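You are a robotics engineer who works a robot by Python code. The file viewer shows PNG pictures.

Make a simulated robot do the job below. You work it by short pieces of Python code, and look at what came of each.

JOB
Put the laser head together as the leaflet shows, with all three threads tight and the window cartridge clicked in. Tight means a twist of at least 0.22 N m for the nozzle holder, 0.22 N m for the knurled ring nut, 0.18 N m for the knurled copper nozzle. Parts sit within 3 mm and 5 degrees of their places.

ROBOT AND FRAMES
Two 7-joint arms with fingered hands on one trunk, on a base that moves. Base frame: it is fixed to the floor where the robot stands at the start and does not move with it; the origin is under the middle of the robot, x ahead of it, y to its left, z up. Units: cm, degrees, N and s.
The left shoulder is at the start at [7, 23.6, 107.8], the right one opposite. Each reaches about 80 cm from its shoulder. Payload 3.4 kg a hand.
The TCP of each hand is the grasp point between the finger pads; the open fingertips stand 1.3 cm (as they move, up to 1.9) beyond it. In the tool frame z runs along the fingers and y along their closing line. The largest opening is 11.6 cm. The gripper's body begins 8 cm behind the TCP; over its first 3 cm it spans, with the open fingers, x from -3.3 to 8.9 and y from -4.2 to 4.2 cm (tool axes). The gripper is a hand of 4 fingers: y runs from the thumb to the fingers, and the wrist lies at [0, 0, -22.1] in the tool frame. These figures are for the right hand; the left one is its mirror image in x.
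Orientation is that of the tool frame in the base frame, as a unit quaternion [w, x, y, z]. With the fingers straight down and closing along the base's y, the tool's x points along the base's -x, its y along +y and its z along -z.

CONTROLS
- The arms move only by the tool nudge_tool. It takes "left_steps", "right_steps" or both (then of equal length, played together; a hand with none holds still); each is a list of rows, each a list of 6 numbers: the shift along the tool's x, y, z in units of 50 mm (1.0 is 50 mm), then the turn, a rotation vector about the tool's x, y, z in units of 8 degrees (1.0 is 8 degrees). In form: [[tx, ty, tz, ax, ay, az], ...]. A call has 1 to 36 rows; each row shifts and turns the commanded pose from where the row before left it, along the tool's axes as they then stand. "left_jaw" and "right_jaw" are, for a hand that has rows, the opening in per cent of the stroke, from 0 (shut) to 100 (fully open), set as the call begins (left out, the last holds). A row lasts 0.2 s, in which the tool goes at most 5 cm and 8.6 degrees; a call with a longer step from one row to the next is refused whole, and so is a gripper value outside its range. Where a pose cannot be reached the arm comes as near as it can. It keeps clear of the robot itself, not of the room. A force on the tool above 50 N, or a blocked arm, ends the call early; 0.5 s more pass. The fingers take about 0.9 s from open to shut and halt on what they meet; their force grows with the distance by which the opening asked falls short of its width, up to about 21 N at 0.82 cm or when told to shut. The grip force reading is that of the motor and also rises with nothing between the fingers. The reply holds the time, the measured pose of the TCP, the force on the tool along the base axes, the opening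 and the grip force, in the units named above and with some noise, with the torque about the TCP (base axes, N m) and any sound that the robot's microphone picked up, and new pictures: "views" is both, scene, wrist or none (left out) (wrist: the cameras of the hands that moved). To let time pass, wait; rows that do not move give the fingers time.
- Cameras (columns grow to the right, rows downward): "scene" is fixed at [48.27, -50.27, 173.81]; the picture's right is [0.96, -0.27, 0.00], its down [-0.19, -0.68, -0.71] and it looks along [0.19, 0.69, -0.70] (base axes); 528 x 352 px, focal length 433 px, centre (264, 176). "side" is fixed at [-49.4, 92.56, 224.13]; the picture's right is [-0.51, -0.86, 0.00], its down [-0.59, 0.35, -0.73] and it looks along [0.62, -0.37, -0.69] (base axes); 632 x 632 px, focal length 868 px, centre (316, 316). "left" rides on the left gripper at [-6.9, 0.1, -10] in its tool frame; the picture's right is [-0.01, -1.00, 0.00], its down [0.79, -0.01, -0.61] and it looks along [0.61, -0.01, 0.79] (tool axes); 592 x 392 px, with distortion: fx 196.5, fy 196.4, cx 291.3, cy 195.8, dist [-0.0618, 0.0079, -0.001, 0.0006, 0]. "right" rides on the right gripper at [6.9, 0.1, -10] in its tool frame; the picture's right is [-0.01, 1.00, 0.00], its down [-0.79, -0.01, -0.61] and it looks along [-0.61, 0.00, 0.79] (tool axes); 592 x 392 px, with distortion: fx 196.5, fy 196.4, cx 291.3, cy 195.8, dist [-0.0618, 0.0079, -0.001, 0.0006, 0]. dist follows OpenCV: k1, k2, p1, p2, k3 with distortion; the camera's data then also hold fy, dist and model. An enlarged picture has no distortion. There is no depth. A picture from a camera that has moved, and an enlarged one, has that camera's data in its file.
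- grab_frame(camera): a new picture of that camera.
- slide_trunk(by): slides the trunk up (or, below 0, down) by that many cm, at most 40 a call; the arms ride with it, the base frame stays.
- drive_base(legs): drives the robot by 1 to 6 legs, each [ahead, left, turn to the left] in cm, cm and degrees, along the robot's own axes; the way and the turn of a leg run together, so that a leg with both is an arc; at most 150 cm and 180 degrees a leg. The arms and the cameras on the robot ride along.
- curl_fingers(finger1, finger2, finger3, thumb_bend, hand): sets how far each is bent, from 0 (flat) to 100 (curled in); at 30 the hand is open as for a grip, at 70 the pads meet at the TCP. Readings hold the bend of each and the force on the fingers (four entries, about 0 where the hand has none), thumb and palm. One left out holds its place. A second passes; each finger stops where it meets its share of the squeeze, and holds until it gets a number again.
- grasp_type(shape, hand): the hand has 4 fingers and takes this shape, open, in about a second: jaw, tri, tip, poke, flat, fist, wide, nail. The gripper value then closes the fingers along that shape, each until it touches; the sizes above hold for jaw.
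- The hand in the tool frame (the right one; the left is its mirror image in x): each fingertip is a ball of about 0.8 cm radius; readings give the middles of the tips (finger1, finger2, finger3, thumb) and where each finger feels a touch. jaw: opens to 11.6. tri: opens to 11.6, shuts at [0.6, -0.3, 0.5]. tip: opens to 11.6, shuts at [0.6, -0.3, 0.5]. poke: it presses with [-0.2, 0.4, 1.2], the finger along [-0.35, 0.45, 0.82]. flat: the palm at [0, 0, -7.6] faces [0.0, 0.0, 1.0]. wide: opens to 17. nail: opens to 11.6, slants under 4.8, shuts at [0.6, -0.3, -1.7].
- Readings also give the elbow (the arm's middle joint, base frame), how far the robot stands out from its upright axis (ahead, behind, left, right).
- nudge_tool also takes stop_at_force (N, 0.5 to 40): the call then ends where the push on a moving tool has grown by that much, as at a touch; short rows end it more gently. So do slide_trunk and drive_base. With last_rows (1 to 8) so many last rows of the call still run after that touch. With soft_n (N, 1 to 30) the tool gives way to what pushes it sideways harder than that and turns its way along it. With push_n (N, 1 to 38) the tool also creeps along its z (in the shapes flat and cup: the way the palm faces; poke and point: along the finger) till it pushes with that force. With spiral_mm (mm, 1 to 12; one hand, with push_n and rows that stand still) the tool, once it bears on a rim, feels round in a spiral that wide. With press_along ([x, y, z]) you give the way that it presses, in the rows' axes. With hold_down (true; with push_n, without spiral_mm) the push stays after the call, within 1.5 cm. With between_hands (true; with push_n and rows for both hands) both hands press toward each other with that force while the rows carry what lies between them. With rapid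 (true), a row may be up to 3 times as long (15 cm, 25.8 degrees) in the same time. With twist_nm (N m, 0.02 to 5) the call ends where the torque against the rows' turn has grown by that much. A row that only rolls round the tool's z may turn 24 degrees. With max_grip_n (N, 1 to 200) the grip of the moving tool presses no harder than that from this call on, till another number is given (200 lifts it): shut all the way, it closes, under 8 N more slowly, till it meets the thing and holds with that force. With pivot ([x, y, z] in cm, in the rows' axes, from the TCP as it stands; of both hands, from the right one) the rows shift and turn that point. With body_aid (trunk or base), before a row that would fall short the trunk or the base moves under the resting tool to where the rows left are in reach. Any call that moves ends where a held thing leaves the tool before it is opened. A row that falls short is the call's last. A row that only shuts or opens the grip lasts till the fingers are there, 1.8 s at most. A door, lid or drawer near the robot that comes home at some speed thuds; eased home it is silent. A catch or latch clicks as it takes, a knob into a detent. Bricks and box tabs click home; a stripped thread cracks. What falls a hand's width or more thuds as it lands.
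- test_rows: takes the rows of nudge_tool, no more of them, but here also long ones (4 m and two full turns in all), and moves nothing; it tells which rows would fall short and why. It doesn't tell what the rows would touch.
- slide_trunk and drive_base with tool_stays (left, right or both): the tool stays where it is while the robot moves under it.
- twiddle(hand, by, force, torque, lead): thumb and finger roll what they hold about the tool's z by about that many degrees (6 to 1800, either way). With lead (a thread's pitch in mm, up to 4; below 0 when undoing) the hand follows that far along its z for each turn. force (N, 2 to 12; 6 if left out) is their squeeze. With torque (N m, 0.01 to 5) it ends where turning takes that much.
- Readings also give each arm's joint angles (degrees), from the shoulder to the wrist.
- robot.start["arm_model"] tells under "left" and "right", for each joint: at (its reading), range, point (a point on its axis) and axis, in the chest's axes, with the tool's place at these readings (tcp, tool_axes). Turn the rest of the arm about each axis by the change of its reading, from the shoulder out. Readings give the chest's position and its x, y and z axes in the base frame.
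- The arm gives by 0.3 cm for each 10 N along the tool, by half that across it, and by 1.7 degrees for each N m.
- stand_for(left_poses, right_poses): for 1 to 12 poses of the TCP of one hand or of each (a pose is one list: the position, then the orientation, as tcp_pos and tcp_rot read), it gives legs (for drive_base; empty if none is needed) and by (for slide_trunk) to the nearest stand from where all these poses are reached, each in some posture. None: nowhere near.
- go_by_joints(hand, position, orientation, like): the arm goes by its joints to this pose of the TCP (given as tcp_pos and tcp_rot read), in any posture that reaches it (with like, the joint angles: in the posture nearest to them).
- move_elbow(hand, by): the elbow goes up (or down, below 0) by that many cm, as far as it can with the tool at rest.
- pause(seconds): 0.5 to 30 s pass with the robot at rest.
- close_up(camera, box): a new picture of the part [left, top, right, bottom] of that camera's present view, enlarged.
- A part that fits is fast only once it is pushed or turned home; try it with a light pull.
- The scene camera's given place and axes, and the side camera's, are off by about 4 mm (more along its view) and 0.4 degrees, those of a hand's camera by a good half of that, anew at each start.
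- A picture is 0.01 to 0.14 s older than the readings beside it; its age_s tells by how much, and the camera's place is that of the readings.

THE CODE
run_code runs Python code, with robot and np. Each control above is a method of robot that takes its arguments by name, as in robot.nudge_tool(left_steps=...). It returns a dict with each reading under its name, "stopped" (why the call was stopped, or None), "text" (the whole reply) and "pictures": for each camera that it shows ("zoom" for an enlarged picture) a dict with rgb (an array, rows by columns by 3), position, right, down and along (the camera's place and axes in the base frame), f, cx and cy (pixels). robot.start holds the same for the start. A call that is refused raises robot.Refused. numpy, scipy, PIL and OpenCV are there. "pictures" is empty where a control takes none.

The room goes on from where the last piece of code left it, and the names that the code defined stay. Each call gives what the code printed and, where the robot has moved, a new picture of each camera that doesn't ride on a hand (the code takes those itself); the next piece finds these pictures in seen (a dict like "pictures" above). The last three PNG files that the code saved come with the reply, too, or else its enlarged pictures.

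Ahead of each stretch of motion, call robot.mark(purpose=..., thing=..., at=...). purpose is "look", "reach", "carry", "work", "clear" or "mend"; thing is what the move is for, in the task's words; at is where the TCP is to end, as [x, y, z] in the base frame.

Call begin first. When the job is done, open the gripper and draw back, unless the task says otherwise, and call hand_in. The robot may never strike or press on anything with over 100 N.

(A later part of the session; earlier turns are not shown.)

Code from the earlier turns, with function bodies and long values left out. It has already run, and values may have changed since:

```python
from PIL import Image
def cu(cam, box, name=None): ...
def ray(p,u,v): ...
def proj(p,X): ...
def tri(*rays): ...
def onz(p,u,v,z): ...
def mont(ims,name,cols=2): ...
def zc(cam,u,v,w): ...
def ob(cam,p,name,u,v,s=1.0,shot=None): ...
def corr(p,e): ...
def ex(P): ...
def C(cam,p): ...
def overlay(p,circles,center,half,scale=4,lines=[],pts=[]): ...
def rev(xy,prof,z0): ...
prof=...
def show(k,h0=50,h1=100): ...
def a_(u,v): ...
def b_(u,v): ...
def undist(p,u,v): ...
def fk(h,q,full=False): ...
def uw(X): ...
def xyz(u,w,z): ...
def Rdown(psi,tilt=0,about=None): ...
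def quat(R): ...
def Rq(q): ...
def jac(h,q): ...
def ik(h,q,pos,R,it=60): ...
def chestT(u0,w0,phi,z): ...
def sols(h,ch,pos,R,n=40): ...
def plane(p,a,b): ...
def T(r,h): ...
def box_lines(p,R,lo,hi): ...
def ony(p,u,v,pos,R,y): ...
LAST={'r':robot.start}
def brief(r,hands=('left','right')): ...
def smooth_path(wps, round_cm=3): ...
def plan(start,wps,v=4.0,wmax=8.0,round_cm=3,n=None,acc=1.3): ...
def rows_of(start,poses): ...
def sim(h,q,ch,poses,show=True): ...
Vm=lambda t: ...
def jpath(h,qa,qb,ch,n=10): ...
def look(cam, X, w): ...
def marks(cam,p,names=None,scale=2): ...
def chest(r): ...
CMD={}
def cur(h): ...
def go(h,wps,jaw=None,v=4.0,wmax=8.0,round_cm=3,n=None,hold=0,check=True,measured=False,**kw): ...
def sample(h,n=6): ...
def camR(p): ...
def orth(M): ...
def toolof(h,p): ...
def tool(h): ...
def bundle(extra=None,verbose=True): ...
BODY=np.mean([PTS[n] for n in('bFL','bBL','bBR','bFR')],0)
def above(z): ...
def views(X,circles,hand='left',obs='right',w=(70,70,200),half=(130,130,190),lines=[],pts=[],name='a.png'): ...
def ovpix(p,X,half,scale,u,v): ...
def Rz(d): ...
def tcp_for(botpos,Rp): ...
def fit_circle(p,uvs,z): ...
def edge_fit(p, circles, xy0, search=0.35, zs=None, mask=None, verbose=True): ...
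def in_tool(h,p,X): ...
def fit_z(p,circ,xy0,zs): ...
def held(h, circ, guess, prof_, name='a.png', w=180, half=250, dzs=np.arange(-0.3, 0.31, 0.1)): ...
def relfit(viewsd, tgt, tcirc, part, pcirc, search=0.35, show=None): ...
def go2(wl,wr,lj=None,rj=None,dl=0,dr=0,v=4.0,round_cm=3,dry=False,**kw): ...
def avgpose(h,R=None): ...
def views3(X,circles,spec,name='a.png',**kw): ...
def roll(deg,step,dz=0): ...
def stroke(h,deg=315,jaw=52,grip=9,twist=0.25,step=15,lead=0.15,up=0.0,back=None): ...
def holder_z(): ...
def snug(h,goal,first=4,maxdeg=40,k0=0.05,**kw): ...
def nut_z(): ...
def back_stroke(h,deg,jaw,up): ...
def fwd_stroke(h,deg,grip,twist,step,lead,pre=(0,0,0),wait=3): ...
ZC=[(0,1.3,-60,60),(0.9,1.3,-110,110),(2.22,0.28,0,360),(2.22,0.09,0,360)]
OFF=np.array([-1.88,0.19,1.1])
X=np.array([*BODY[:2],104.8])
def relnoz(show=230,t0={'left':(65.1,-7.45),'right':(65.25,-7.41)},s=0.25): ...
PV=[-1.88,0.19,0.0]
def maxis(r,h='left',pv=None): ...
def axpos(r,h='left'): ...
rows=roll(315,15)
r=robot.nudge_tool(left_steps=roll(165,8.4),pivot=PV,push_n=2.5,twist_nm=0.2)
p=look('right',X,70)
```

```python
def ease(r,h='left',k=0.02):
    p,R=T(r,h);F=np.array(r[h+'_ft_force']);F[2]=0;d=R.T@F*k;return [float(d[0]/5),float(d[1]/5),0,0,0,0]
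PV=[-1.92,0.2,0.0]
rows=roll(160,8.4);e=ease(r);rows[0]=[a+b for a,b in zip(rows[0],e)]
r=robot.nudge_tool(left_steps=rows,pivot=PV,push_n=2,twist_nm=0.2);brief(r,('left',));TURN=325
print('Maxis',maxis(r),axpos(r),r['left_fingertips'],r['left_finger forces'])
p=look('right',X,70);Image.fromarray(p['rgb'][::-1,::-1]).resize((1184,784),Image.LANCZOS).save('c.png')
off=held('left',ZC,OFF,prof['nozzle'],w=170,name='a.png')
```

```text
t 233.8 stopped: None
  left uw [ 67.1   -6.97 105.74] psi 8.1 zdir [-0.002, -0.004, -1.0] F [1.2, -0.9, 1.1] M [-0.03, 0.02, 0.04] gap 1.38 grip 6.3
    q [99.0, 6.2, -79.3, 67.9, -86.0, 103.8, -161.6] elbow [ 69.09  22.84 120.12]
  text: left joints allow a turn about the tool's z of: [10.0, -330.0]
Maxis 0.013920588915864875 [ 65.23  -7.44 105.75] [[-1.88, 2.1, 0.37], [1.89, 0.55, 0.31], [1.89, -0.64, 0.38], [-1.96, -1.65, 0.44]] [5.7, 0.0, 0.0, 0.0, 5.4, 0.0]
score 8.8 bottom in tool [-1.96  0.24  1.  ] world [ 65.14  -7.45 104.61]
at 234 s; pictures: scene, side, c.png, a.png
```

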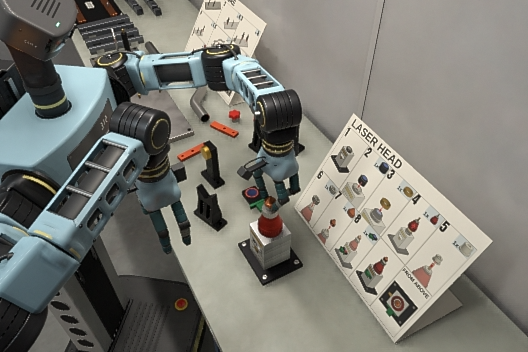

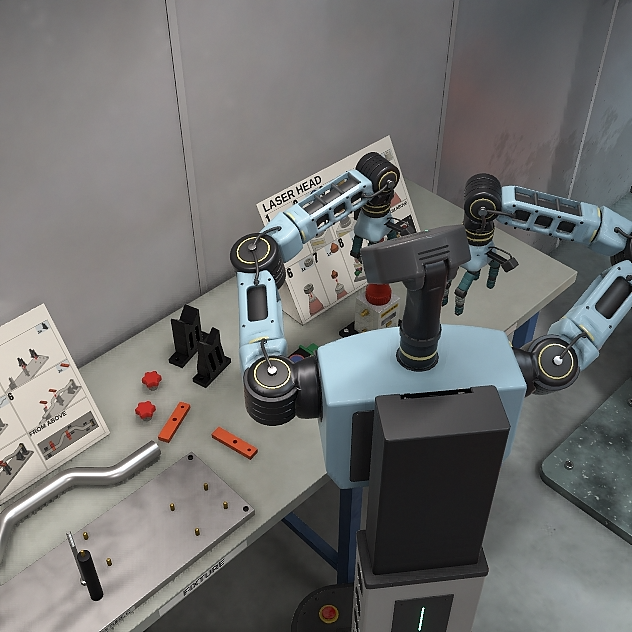

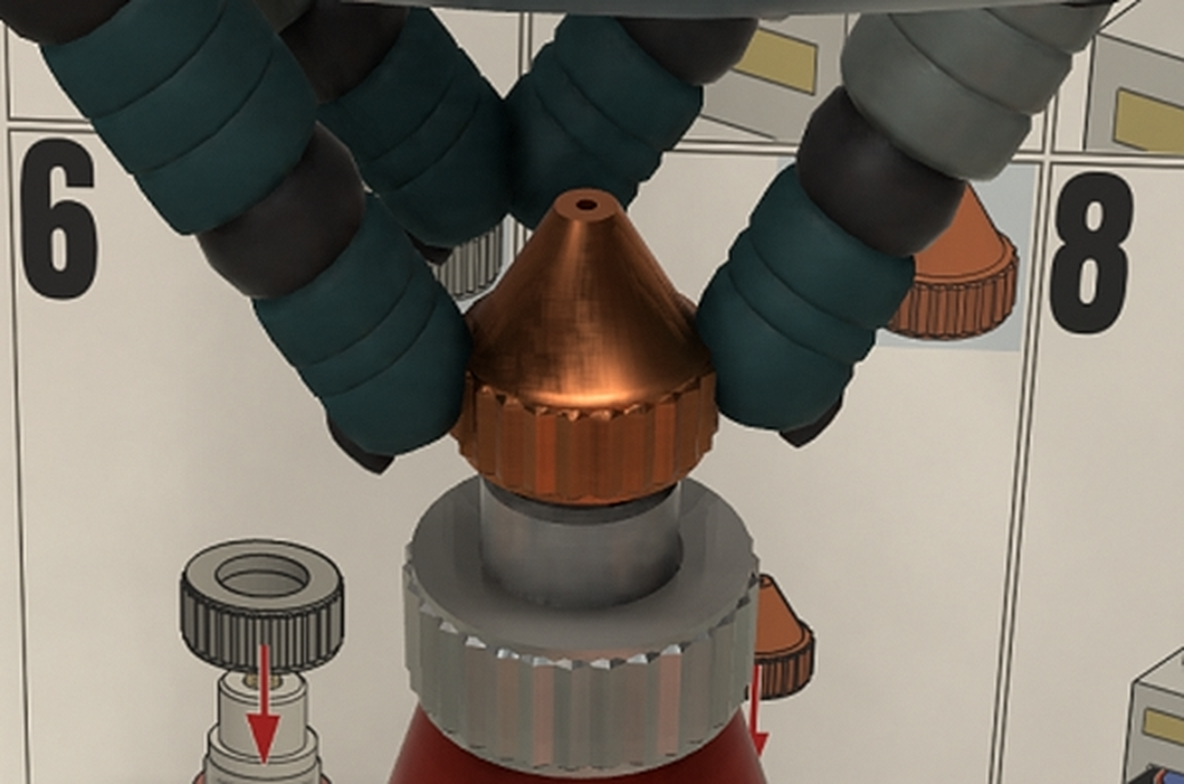

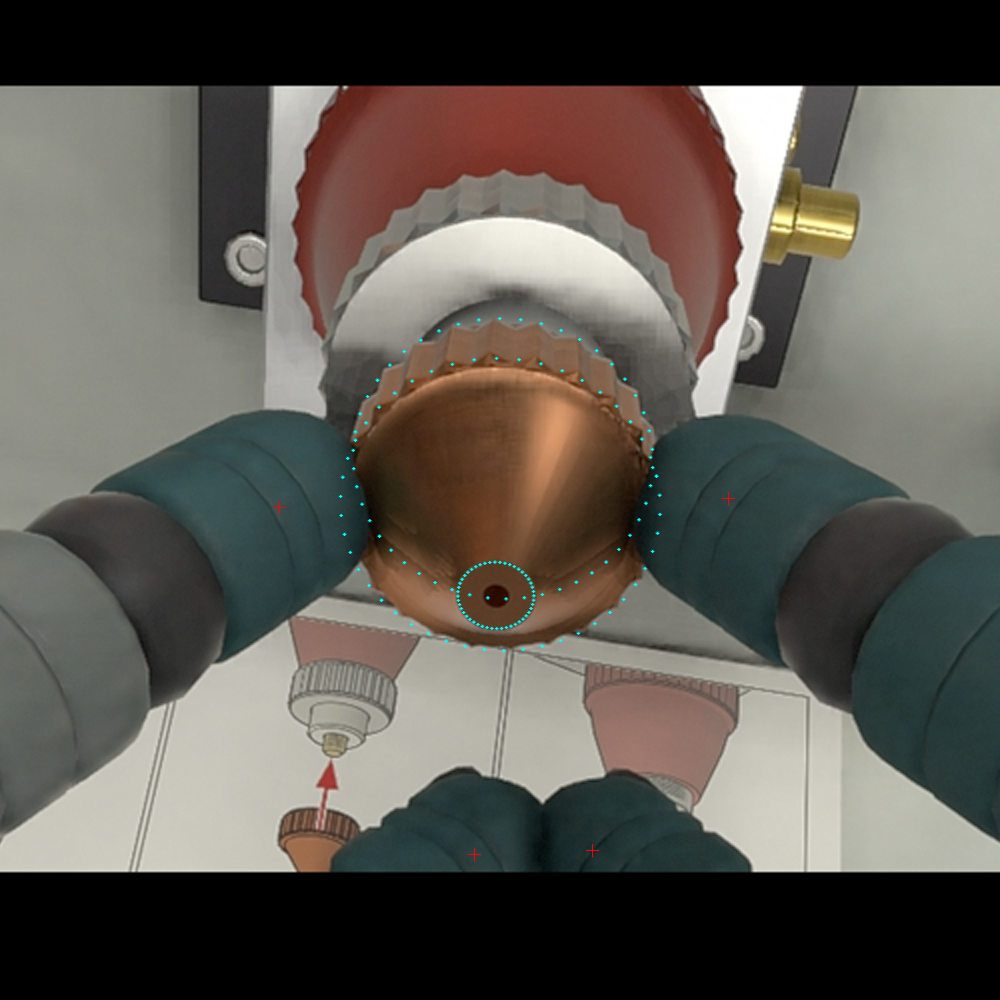

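```python
PV=[-1.92,0.15,0.0]
def nback(deg,dz=0,jaw=36):
    r=robot.nudge_tool(left_steps=[[0.]*6]*2+roll(-deg,22,dz),left_jaw=jaw,pivot=PV,rapid=True);brief(r,('left',));print('   axis',axpos(r));return r
def nfwd(deg,step=15,grip=10,wait=5,twist=0.2,pre=(0,0,0)):
    rows=[[pre[0]/5,pre[1]/5,pre[2]/5,0,0,0]]+[[0.]*6]*wait+roll(deg,step,0.15*deg/360)
    r=robot.nudge_tool(left_steps=rows,left_jaw=0,pivot=PV,rapid=step>8.5,max_grip_n=grip,twist_nm=twist);brief(r,('left',))
    print('   Maxis',maxis(r),axpos(r),r['left_fingertips'],r['left_finger forces']);return r
r=nback(322,0.12)
off=held('left',ZC,[-1.92,0.15,0.95],prof['nozzle'],w=170,name='a.png')
print(r['left_fingertips'])
```

```text
t 238.6 stopped: None
  left uw [ 66.92  -8.26 105.65] psi -30.0 zdir [-0.001, 0.003, -1.0] F [0.7, 0.1, 0.5] M [0.0, -0.03, 0.01] gap 4.22 grip 0.0
    q [105.9, 3.6, -90.2, 63.1, -76.2, 97.8, 157.6] elbow [ 67.88  21.84 123.  ]
  text: left joints allow a turn about the tool's z of: [330.0, -10.0]
   axis [ 65.18  -7.42 105.65]
score 9.8 bottom in tool [-1.73  0.25  1.15] world [ 65.33  -7.39 104.48]
[[-1.87, 2.89, 0.46], [1.88, 2.9, 0.46], [1.89, -2.88, 0.52], [-1.92, -2.89, 0.48]]
at 239 s; pictures: scene, side, a.png
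```

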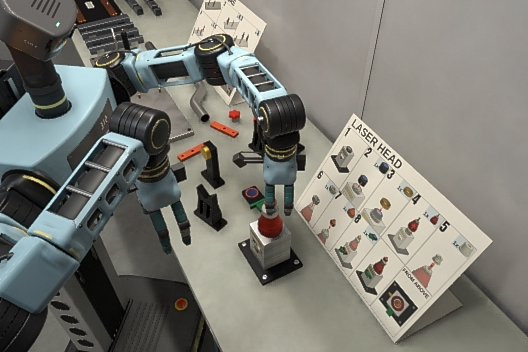

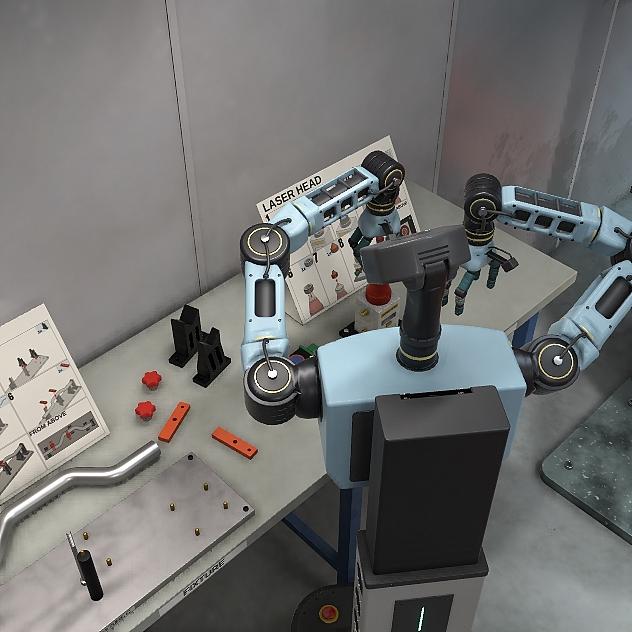

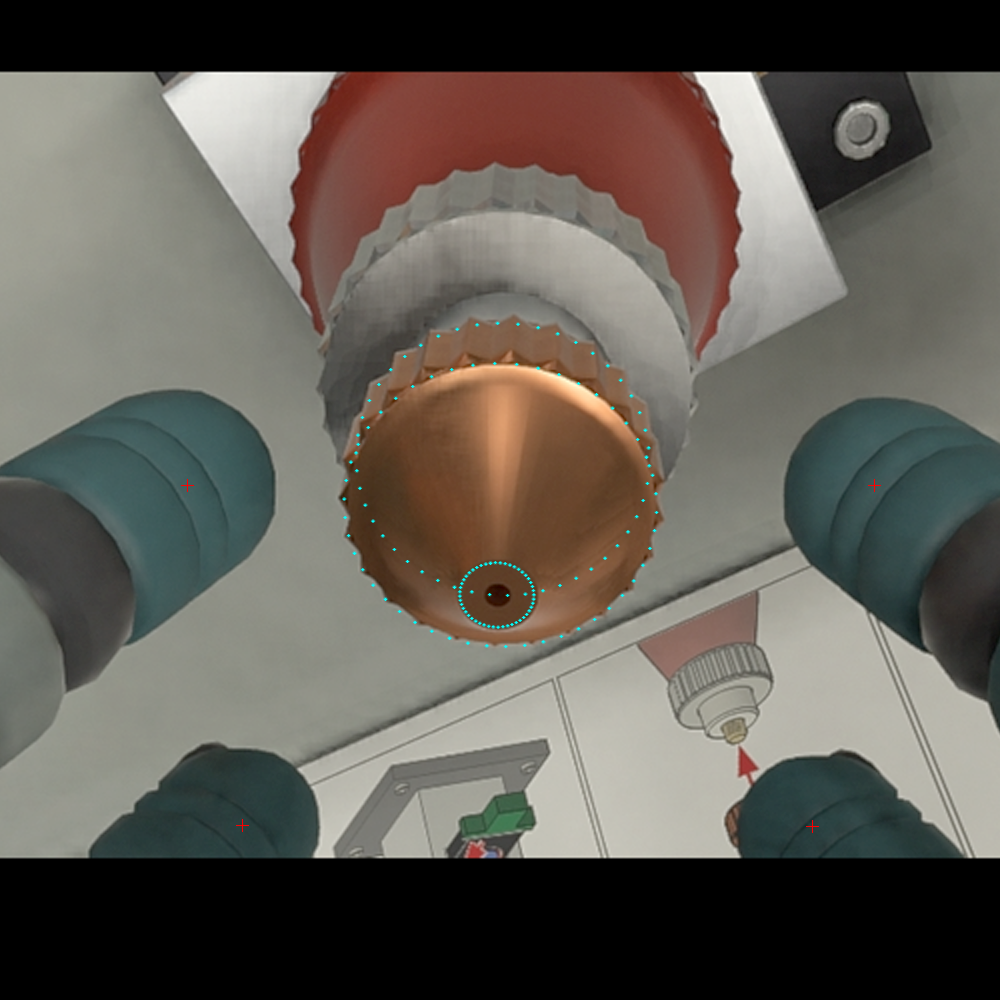

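```python
r=nfwd(322,pre=(0.04,0.08,0));TURN+=322
p=look('right',X,70);Image.fromarray(p['rgb'][::-1,::-1]).resize((1184,784),Image.LANCZOS).save('c.png')
```

```text
t 245.4 stopped: None
  left uw [ 67.21  -7.08 105.23] psi 7.9 zdir [-0.002, -0.002, -1.0] F [2.1, -0.5, 2.5] M [-0.04, 0.06, 0.03] gap 1.26 grip 9.5
    q [98.4, 6.1, -79.2, 67.9, -86.5, 103.6, -161.9] elbow [ 69.54  22.67 120.31]
  text: left joints allow a turn about the tool's z of: [10.0, -330.0]
   Maxis 0.003801202533227601 [ 65.33  -7.49 105.23] [[-1.83, 1.88, 0.54], [1.91, 0.4, 0.42], [1.94, -0.75, 0.37], [-1.89, -1.62, 0.43]] [9.8, 0.0, 0.0, 0.0, 8.8, 0.0]
at 245 s; pictures: scene, side, c.png
```

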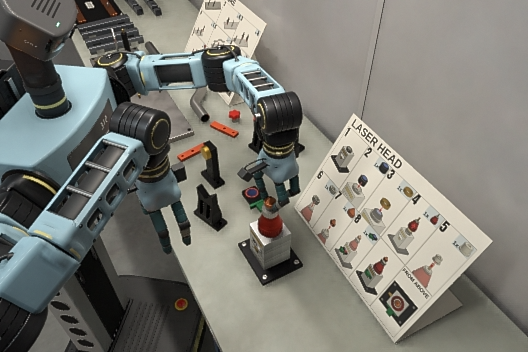

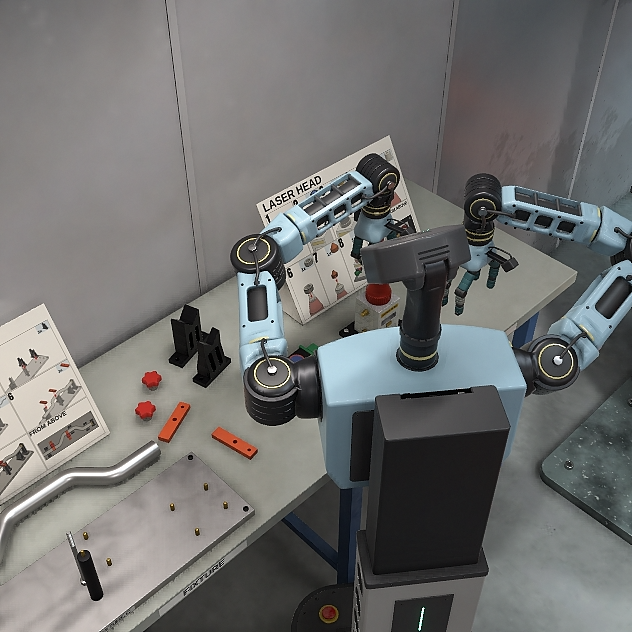

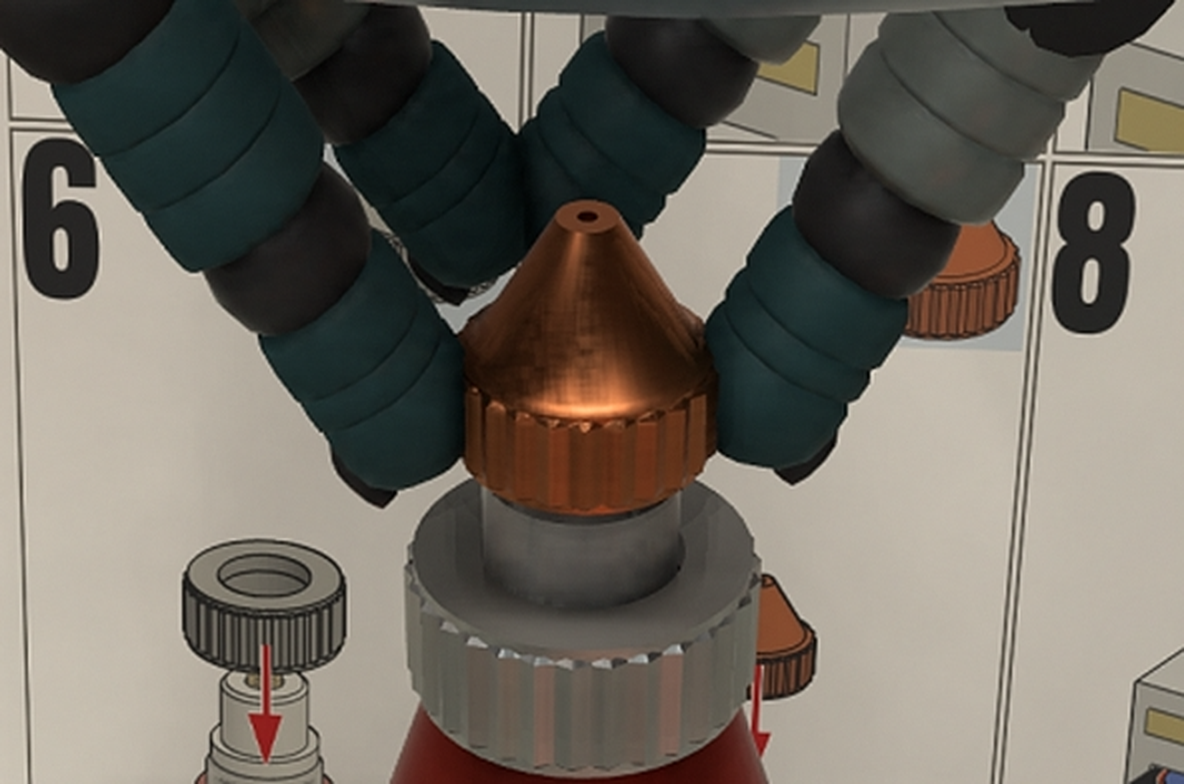

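```python
r=nback(322,-0.14)
r=nfwd(322,pre=(0.0,0.0,0),twist=0.17)
print(r['left_joint angles'][6])
p=look('right',X,70);Image.fromarray(p['rgb'][::-1,::-1]).resize((1184,784),Image.LANCZOS).save('c.png')
```

```text
t 250.2 stopped: None
  left uw [ 67.08  -8.3  105.5 ] psi -29.9 zdir [0.003, 0.001, -1.0] F [0.1, -0.1, -1.1] M [0.01, -0.01, -0.03] gap 4.26 grip 0.0
    q [105.1, 3.4, -89.3, 62.9, -77.4, 98.3, 157.8] elbow [ 67.94  22.02 122.92]
  text: left joints allow a turn about the tool's z of: [330.0, -10.0]
   axis [ 65.34  -7.47 105.5 ]
t 257.2 stopped: None
  left uw [ 67.1   -7.16 105.31] psi 8.0 zdir [-0.002, 0.004, -1.0] F [0.9, 0.1, 1.9] M [-0.02, 0.0, 0.03] gap 1.27 grip 9.9
    q [98.3, 5.8, -79.1, 67.3, -86.7, 104.0, -162.1] elbow [ 69.25  22.61 119.99]
  text: left joints allow a turn about the tool's z of: [10.0, -330.0]
   Maxis 0.024194765386764266 [ 65.22  -7.57 105.31] [[-1.91, 1.9, 0.51], [1.83, 0.41, 0.35], [1.91, -0.72, 0.42], [-1.93, -1.73, 0.39]] [9.6, 0.0, 0.0, 0.0, 9.7, 0.0]
-162.1
at 257 s; pictures: scene, side, c.png
```

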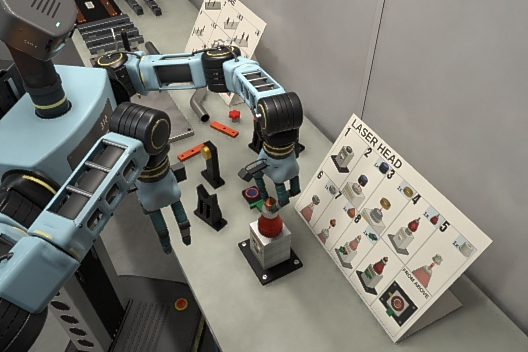

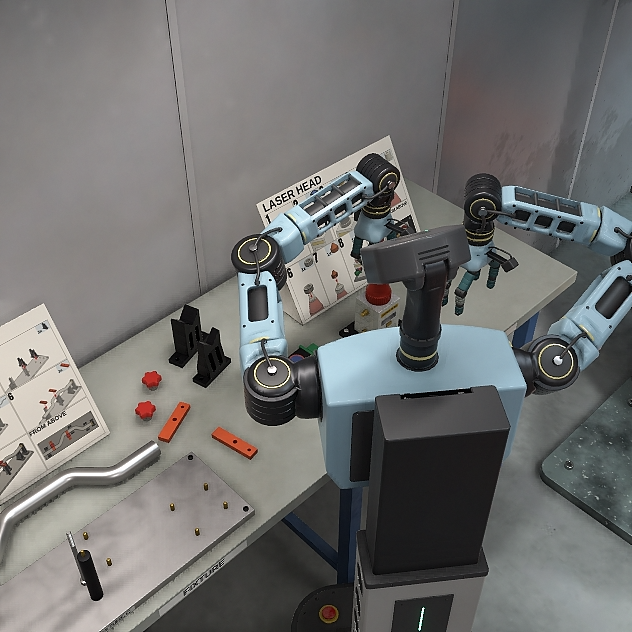

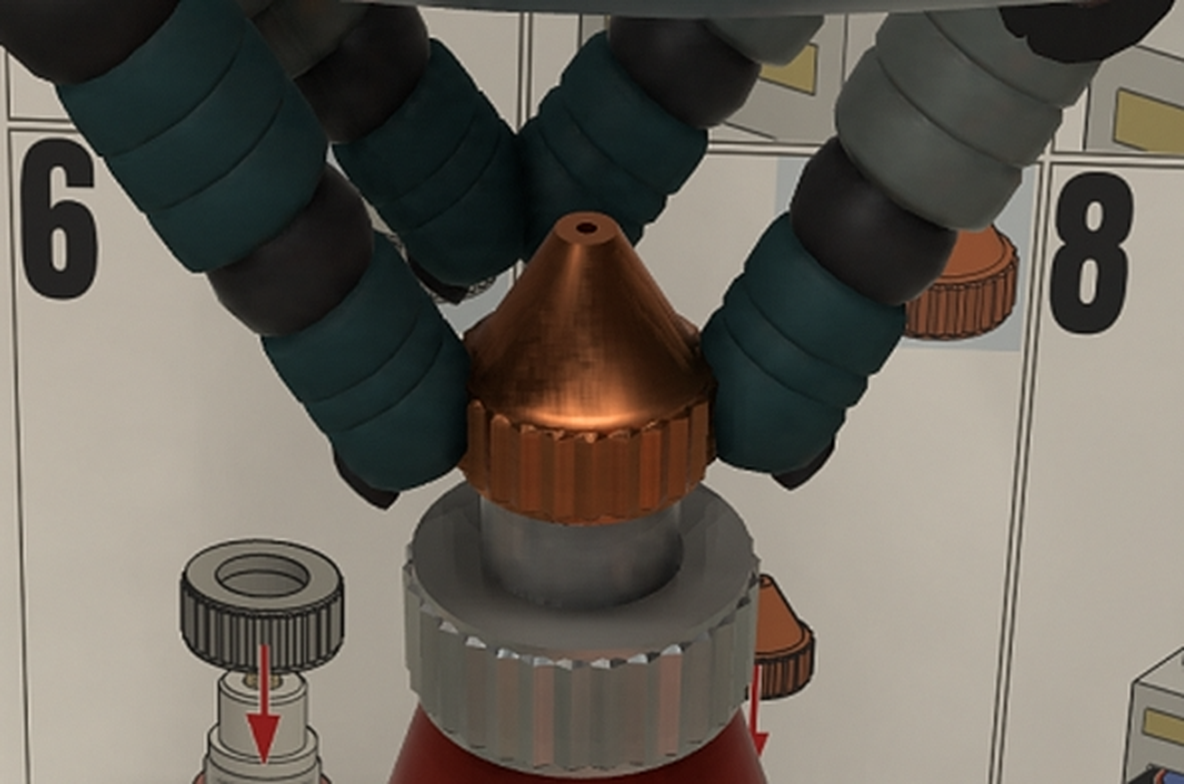

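```python
TURN=969
r=nback(230,0.0)
rows=[[0.]*6]*6+roll(60,8.4,0.025)+roll(105,5,0.02)
r=robot.nudge_tool(left_steps=rows,left_jaw=0,pivot=PV,max_grip_n=18,twist_nm=0.14);j0=None
psi0=8+230
brief(r,('left',));print('   Maxis',maxis(r),axpos(r),r['left_fingertips'],r['left_finger forces'])
p=look('right',X,70);Image.fromarray(p['rgb'][::-1,::-1]).resize((1184,784),Image.LANCZOS).save('c.png')
K0=look('left',np.array([*BODY[:2],105.2]),130);Image.fromarray(K0['rgb']).save('a.png')
```

```text
t 261.2 stopped: None
  left uw [ 64.36  -9.2  105.26] psi -122.1 zdir [0.004, -0.0, -1.0] F [-0.2, 0.3, -0.4] M [0.01, -0.01, -0.01] gap 4.21 grip 0.1
    q [102.6, 0.5, -85.0, 63.7, -81.2, 100.1, 69.6] elbow [ 67.57  21.09 121.99]
  text: left joints allow a turn about the tool's z of: [240.0, -100.0]
   axis [ 65.26  -7.49 105.26]
t 270.1 stopped: stopped in row 31 (left hand): the torque grew by the amount asked; the commanded pose is now the measured one
  left uw [ 64.99  -5.24 105.2 ] psi 96.7 zdir [0.004, -0.002, -1.0] F [-1.0, 3.2, 0.7] M [0.03, 0.04, 0.12] gap 1.68 grip 18.4
    q [98.7, 9.4, -79.9, 77.0, -84.3, 103.1, -67.2] elbow [ 70.26  24.16 120.41]
  text: left joints allow a turn about the tool's z of: [100.0, -240.0] | stopped in row 31 (left hand): the torque grew by the amount asked; the commanded pose is now the measured one
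   Maxis 0.11195579133115469 [ 65.36  -7.13 105.2 ] [[-1.91, 1.78, 0.46], [1.89, 0.11, 0.15], [1.84, -0.95, 0.13], [-1.83, -1.57, 0.43]] [16.7, 0.0, 0.1, 0.0, 14.8, 0.1]
at 270 s; pictures: scene, side, c.png, a.png
```

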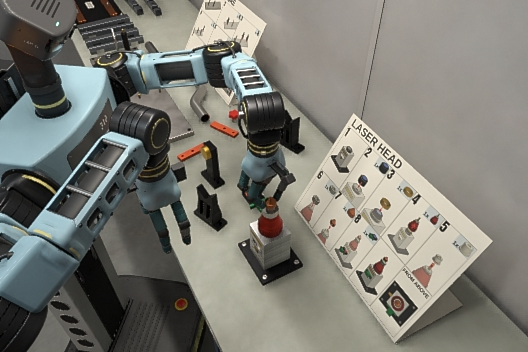

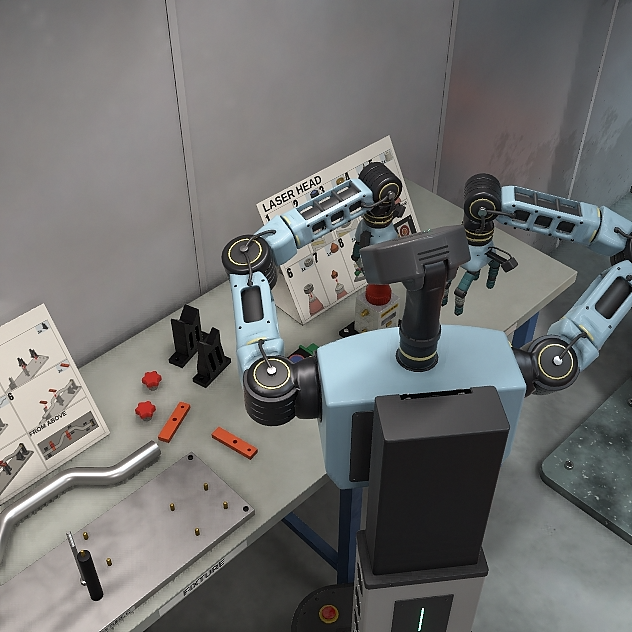

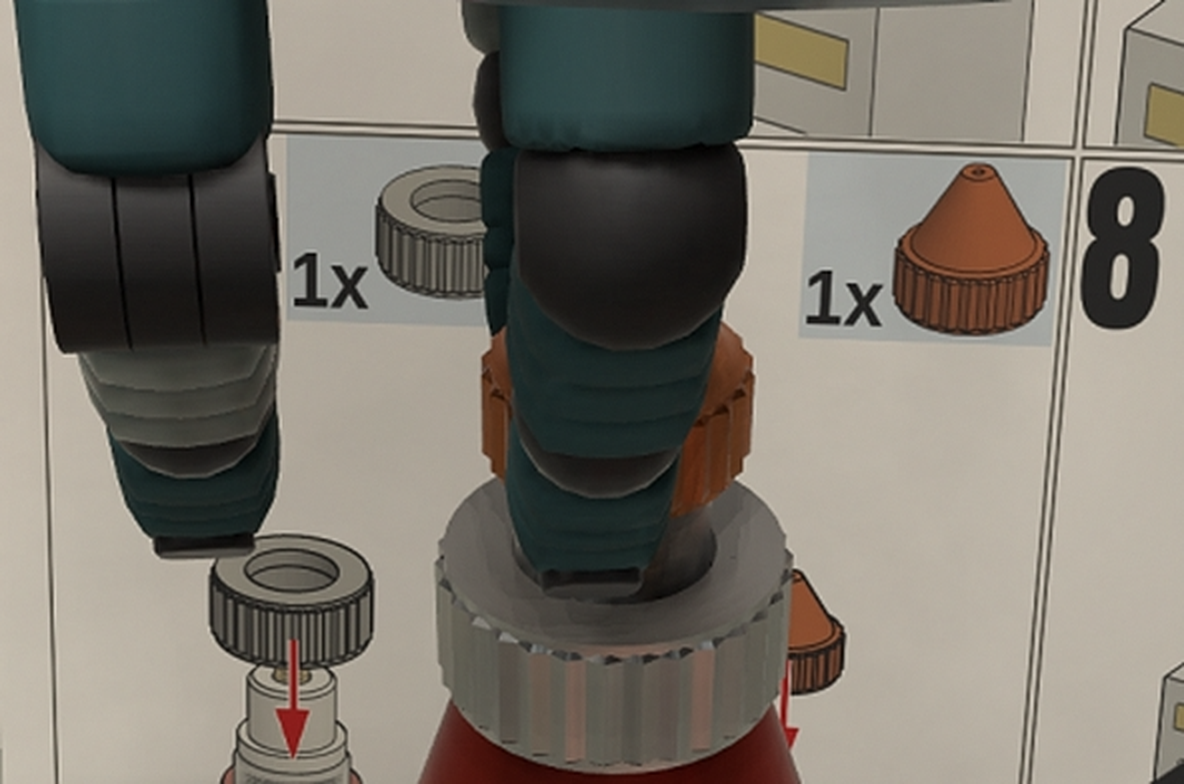

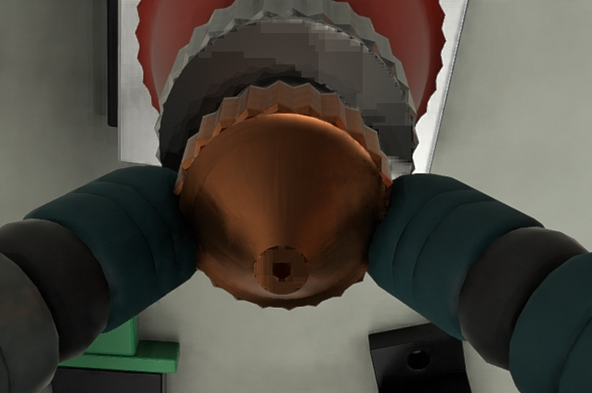

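```python
tot=0;hist=[(0,maxis(r))];step=35
while True:
    rows=roll(step,5)+[[0.]*6]*2;e=ease(r,k=0.02);rows[0]=[a+b for a,b in zip(rows[0],e)]
    r=robot.nudge_tool(left_steps=rows,pivot=PV,twist_nm=0.2);LAST['r']=r;tot+=step;m=maxis(r);hist.append((tot,m))
    print(tot,'Maxis %.3f'%m,r['left_moment'],r['left_ft_force'],r['left_joint angles'][6],r['left_finger forces'],r['left_fingertips'][0],r['left_fingertips'][3],r['stopped'],[l for l in r['text'].split('\n') if 'sound' in l.lower() or 'heard' in l.lower() or 'mean' in l.lower()])
    if m>=0.26 or r['stopped'] or tot>=85 or m<hist[-2][1]-0.01: break
    k=max(0.0017,(m-hist[0][1])/tot);step=float(np.clip((0.28-m)/k,8,min(35,90-tot)))
brief(r,('left',))
K1=look('left',np.array([*BODY[:2],105.2]),130);Image.fromarray(np.vstack([K0['rgb'],K1['rgb']])).resize((1184,1570),Image.LANCZOS).save('a.png')
```

```text
35 Maxis 0.133 [0.06, -0.02, 0.19] [4.9, 10.5, 0.0] -104.2 [19.7, 0.1, 0.0, 0.1, 13.4, 0.0] [-1.92, 1.62, 0.42] [-1.83, -1.41, 0.27] None ['left_mean force: [4.32, 10.18, 0.02]', 'right_mean force: [0.33, 0.15, 0.0]']
70.0 Maxis 0.072 [0.04, -0.08, 0.22] [22.8, 12.2, 0.3] -141.1 [21.0, 0.0, 0.0, 0.0, 7.7, 0.0] [-1.93, 0.8, 0.21] [-1.79, -0.31, 0.04] None ['left_mean force: [22.11, 11.78, 0.0]', 'right_mean force: [-0.22, 0.05, -0.1]']
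t 274.3 stopped: None
  left uw [ 68.24  -5.35 104.84] psi 27.6 zdir [0.01, 0.001, -1.0] F [22.8, 12.2, 0.3] M [0.04, -0.08, 0.22] gap 0.73 grip 17.7
    q [98.1, 9.1, -79.2, 72.2, -86.9, 104.1, -141.1] elbow [ 69.86  23.51 119.9 ]
  text: left joints allow a turn about the tool's z of: [30.0, -310.0]
at 274 s; pictures: scene, side, a.png
```

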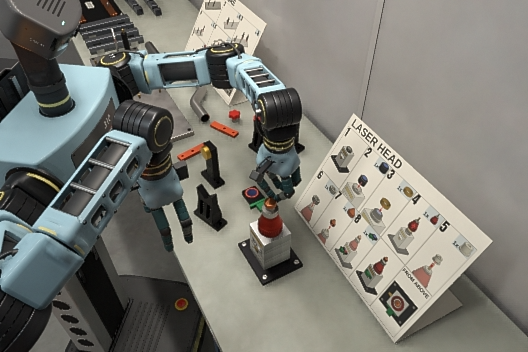

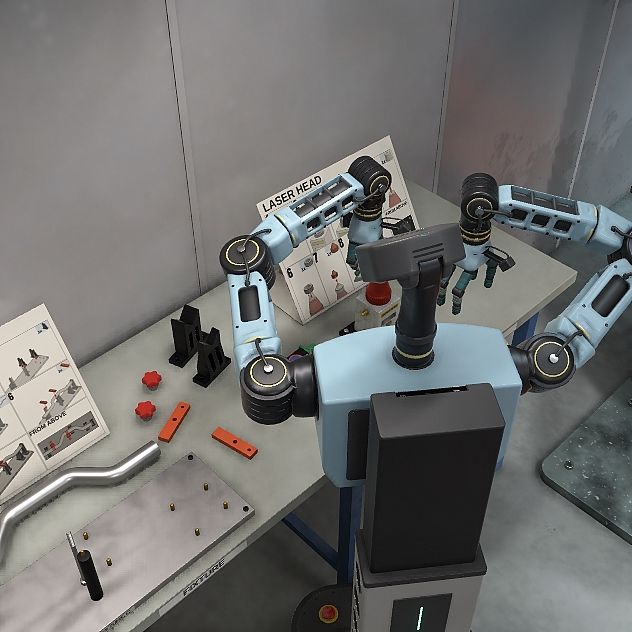

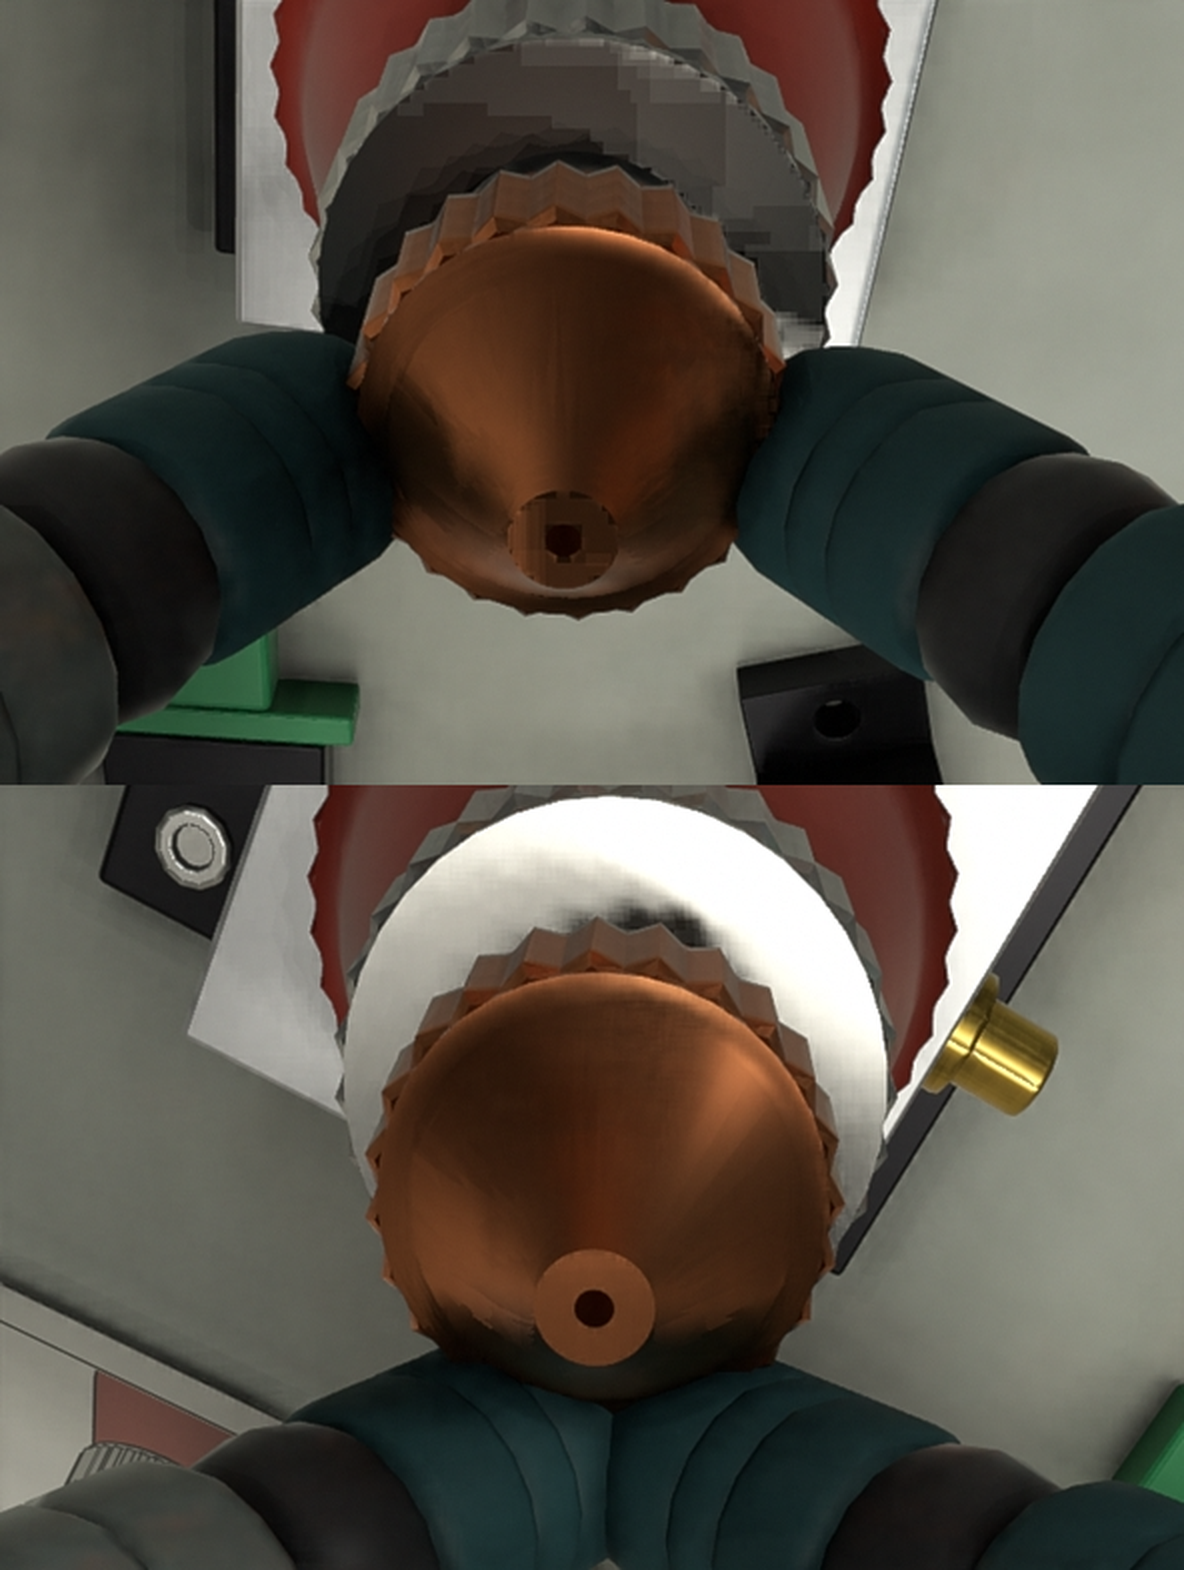

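```python
print(r['text'])
print(axpos(r))
```

```text
clock: 274.3
left_tcp_pos: [67.63, 10.55, 104.84]
left_tcp_rot: [0.0, 0.937, 0.35, 0.005]
left_ft_force: [22.8, 12.2, 0.3]
left_mean force: [22.11, 11.78, 0.0]
left_moment: [0.04, -0.08, 0.22]
left_finger_gap: 0.73
left_grip_force: 17.7
left_shape: tip
left_bend: [71.0, 74.0, 70.0, 83.0]
left_finger forces: [21.0, 0.0, 0.0, 0.0, 7.7, 0.0]
left_fingertips: [[-1.93, 0.8, 0.21], [1.95, 0.04, 0.27], [1.83, -0.92, 0.34], [-1.79, -0.31, 0.04]]
left_touch: [[-2.22, 0.67, 0.15], -, -, [-2.32, -0.2, 0.05]]
left_joint angles: [98.1, 9.1, -79.2, 72.2, -86.9, 104.1, -141.1]
left_elbow: [62.54, 39.0, 119.9]
right_tcp_pos: [44.12, 2.54, 111.9]
right_tcp_rot: [-0.001, -0.135, 0.991, -0.002]
right_ft_force: [0.5, 0.3, 0.5]
right_mean force: [-0.22, 0.05, -0.1]
right_moment: [-0.02, 0.02, -0.01]
right_finger_gap: 8.56
right_grip_force: 0.1
right_shape: jaw
right_bend: [40.0, 40.0, 40.0, 41.0]
right_finger forces: [0.0, 0.0, 0.0, 0.0, 0.0, 0.1]
right_fingertips: [[1.94, 5.03, 0.51], [-1.87, 5.09, 0.46], [-1.85, -5.11, 0.49], [1.76, -5.1, 0.39]]
right_joint angles: [126.4, 55.1, -88.8, 126.6, -54.6, 101.6, 126.1]
right_elbow: [22.9, -18.98, 126.07]
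left joints allow a turn about the tool's z of: [30.0, -310.0]
trunk travel left (down, up): [-66.2, 27.8]
robot x, y, heading: [21.48, 30.42, -23.9]
stands out: [55.7, 26.3, 32.5, 50.0]
chest position: [22.23, 30.27, 115.65]
chest axes: [[0.9148, -0.4039, -0.0068], [0.4039, 0.9148, -0.0041], [0.0079, 0.001, 1.0]]
[ 66.61  -6.37 104.82]
at 274 s; pictures: none, as the robot has not moved
```

```python
robot.mark(purpose='mend',thing='knurled copper nozzle',at=[float(x) for x in xyz(63.7,-6.4,105.2)])
r=robot.nudge_tool(left_steps=[[0.]*6]*3,left_jaw=38);brief(r,('left',));print(axpos(r),r['chest position'])
off=held('left',ZC,[-2.4,0.5,0.93],prof['nozzle'],w=170,name='a.png')
p=look('right',X,70);Image.fromarray(p['rgb'][::-1,::-1]).resize((1184,784),Image.LANCZOS).save('c.png')
```

```text
t 276.1 stopped: None
  left uw [ 67.64  -5.8  105.02] psi 27.5 zdir [0.014, 0.002, -1.0] F [0.3, 0.1, 0.1] M [0.01, -0.01, -0.02] gap 4.5 grip 0.1
    q [98.1, 9.1, -79.3, 71.7, -86.8, 103.9, -141.6] elbow [ 69.86  23.51 119.9 ]
  text: left joints allow a turn about the tool's z of: [20.0, -310.0]
[ 66.    -6.82 105.  ] [21.6, 30.01, 115.51]
score 9.7 bottom in tool [-2.99  0.36  0.82] world [ 65.1   -7.5  104.29]
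at 276 s; pictures: scene, side, a.png, c.png
```

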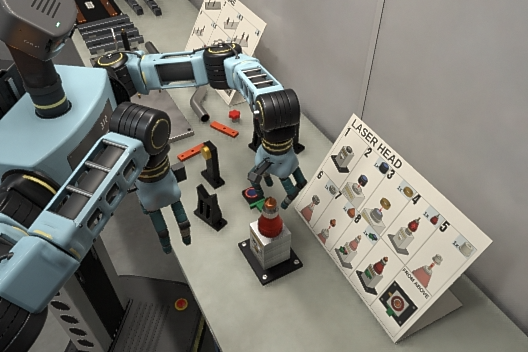

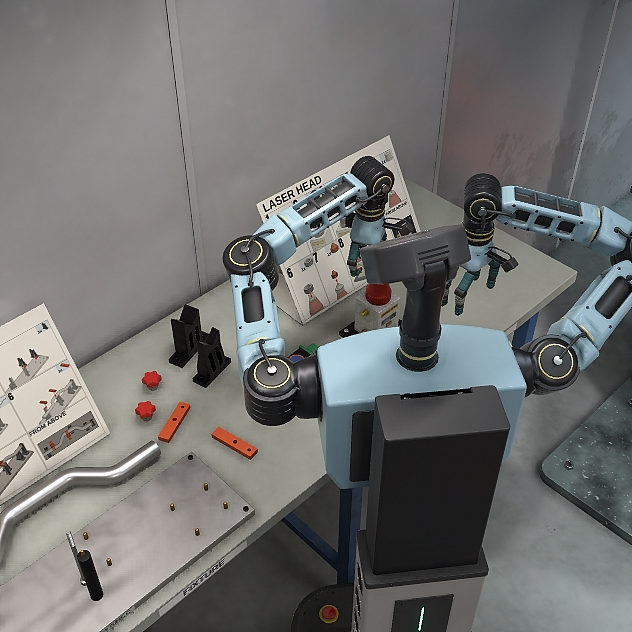

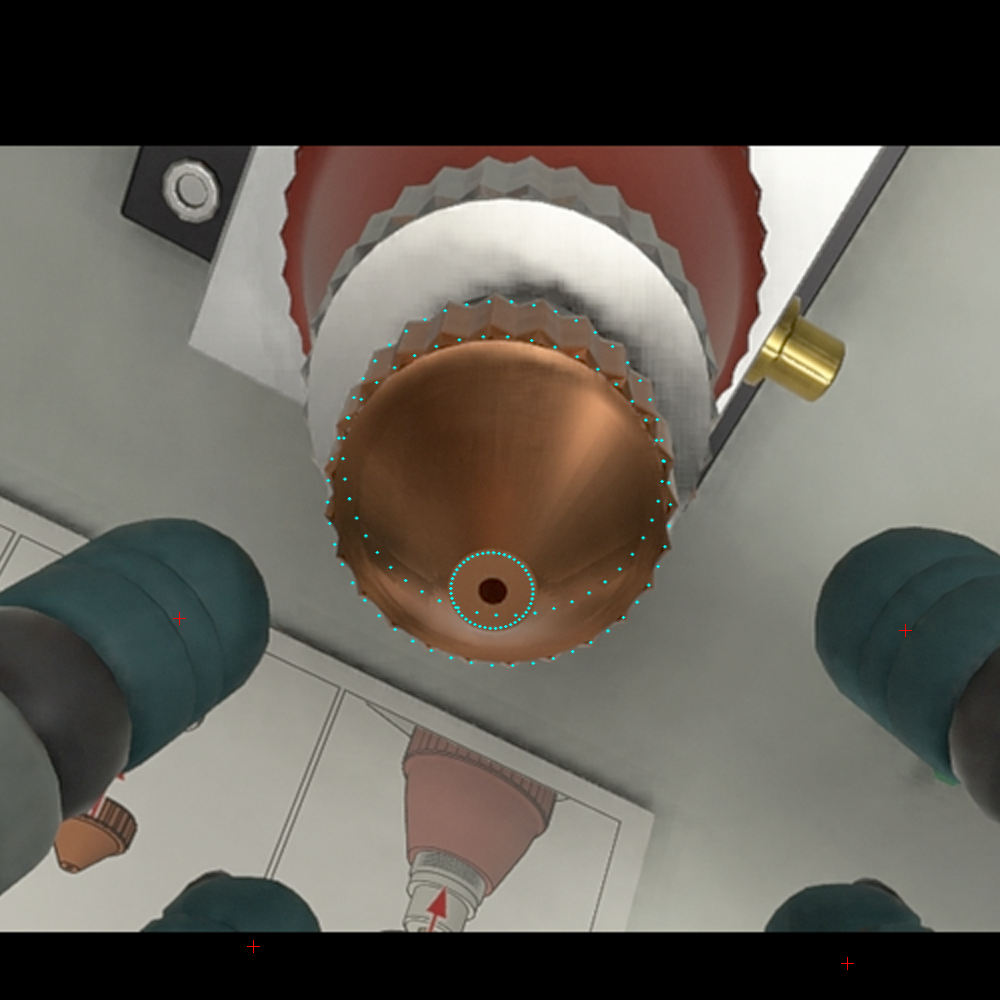

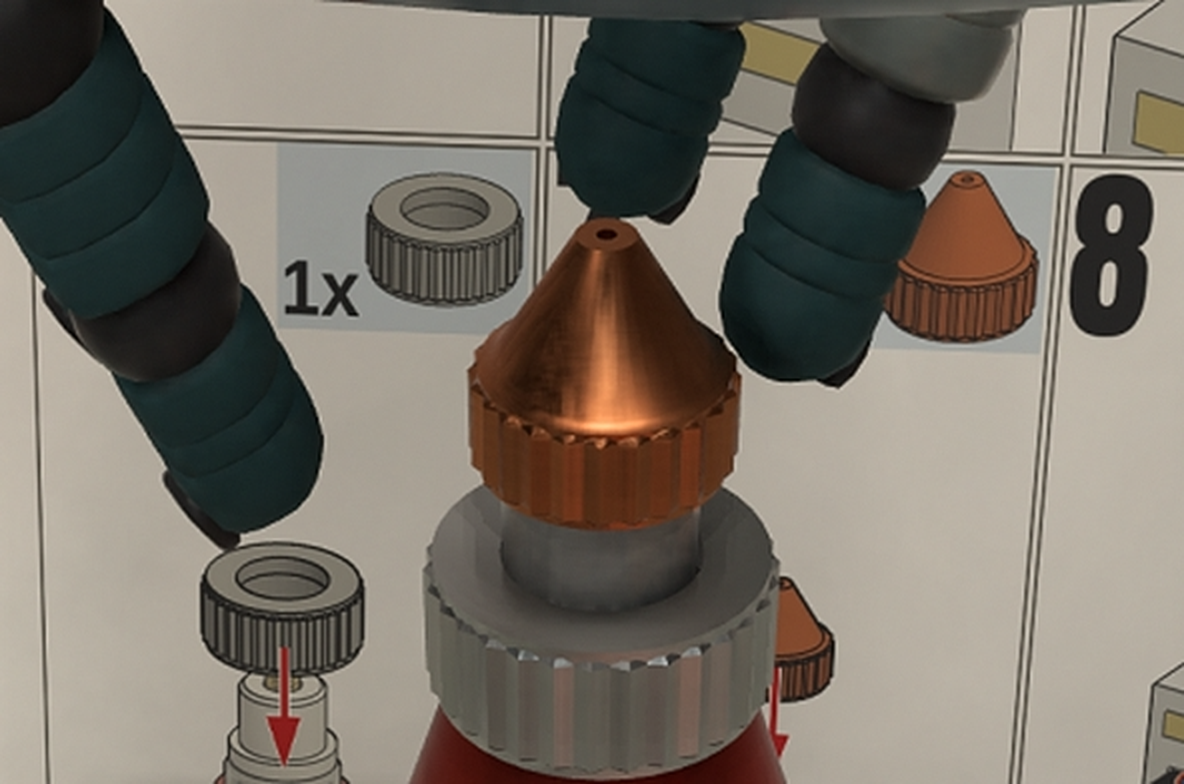

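```python
AX=xyz(65.2,-7.49,104.28);PVN=np.array([-1.9,0.10,0.97])
def npose(psi,ax=None,pv=None):
    R=Rdown(psi);return ((AX if ax is None else ax)-R@(PVN if pv is None else pv),R)
s=T(LAST['r'],'left')
ps=[]
psis=[33,48,68,88,108,128,143,150]
for i,a in enumerate(psis):
    f=min(1,(i+1)/3);pv=np.array([-2.99,0.36,0.8])*(1-f)+PVN*f;ps.append(npose(a,pv=pv))
CMD.clear()
rows=rows_of(s,ps)
r=robot.nudge_tool(left_steps=rows,rapid=True);brief(r,('left',));CMD['left']=ps[-1]
print('pose err',uw(T(r,'left')[0]-ps[-1][0]))
off=held('left',ZC,PVN,prof['nozzle'],w=170,name='a.png',dzs=np.array([0.]))
print(r['left_fingertips'])
```

```text
t 278.3 stopped: None
  left uw [ 62.89  -6.74 105.54] psi 149.0 zdir [-0.008, -0.003, -1.0] F [0.2, 0.9, -1.0] M [0.03, 0.01, -0.01] gap 4.5 grip 0.0
    q [104.2, 6.1, -86.0, 74.2, -77.5, 98.6, -14.1] elbow [ 68.74  23.17 122.39]
  text: left joints allow a turn about the tool's z of: [150.0, -190.0]
pose err [-0.61 -0.12  0.29]
score 6.1 bottom in tool [-2.07  0.58  0.97] world [ 64.95  -7.37 104.52]
[[-1.88, 3.06, 0.34], [1.88, 2.96, 0.54], [1.91, -3.07, 0.38], [-1.74, -3.06, 0.51]]
at 278 s; pictures: scene, side, a.png
```

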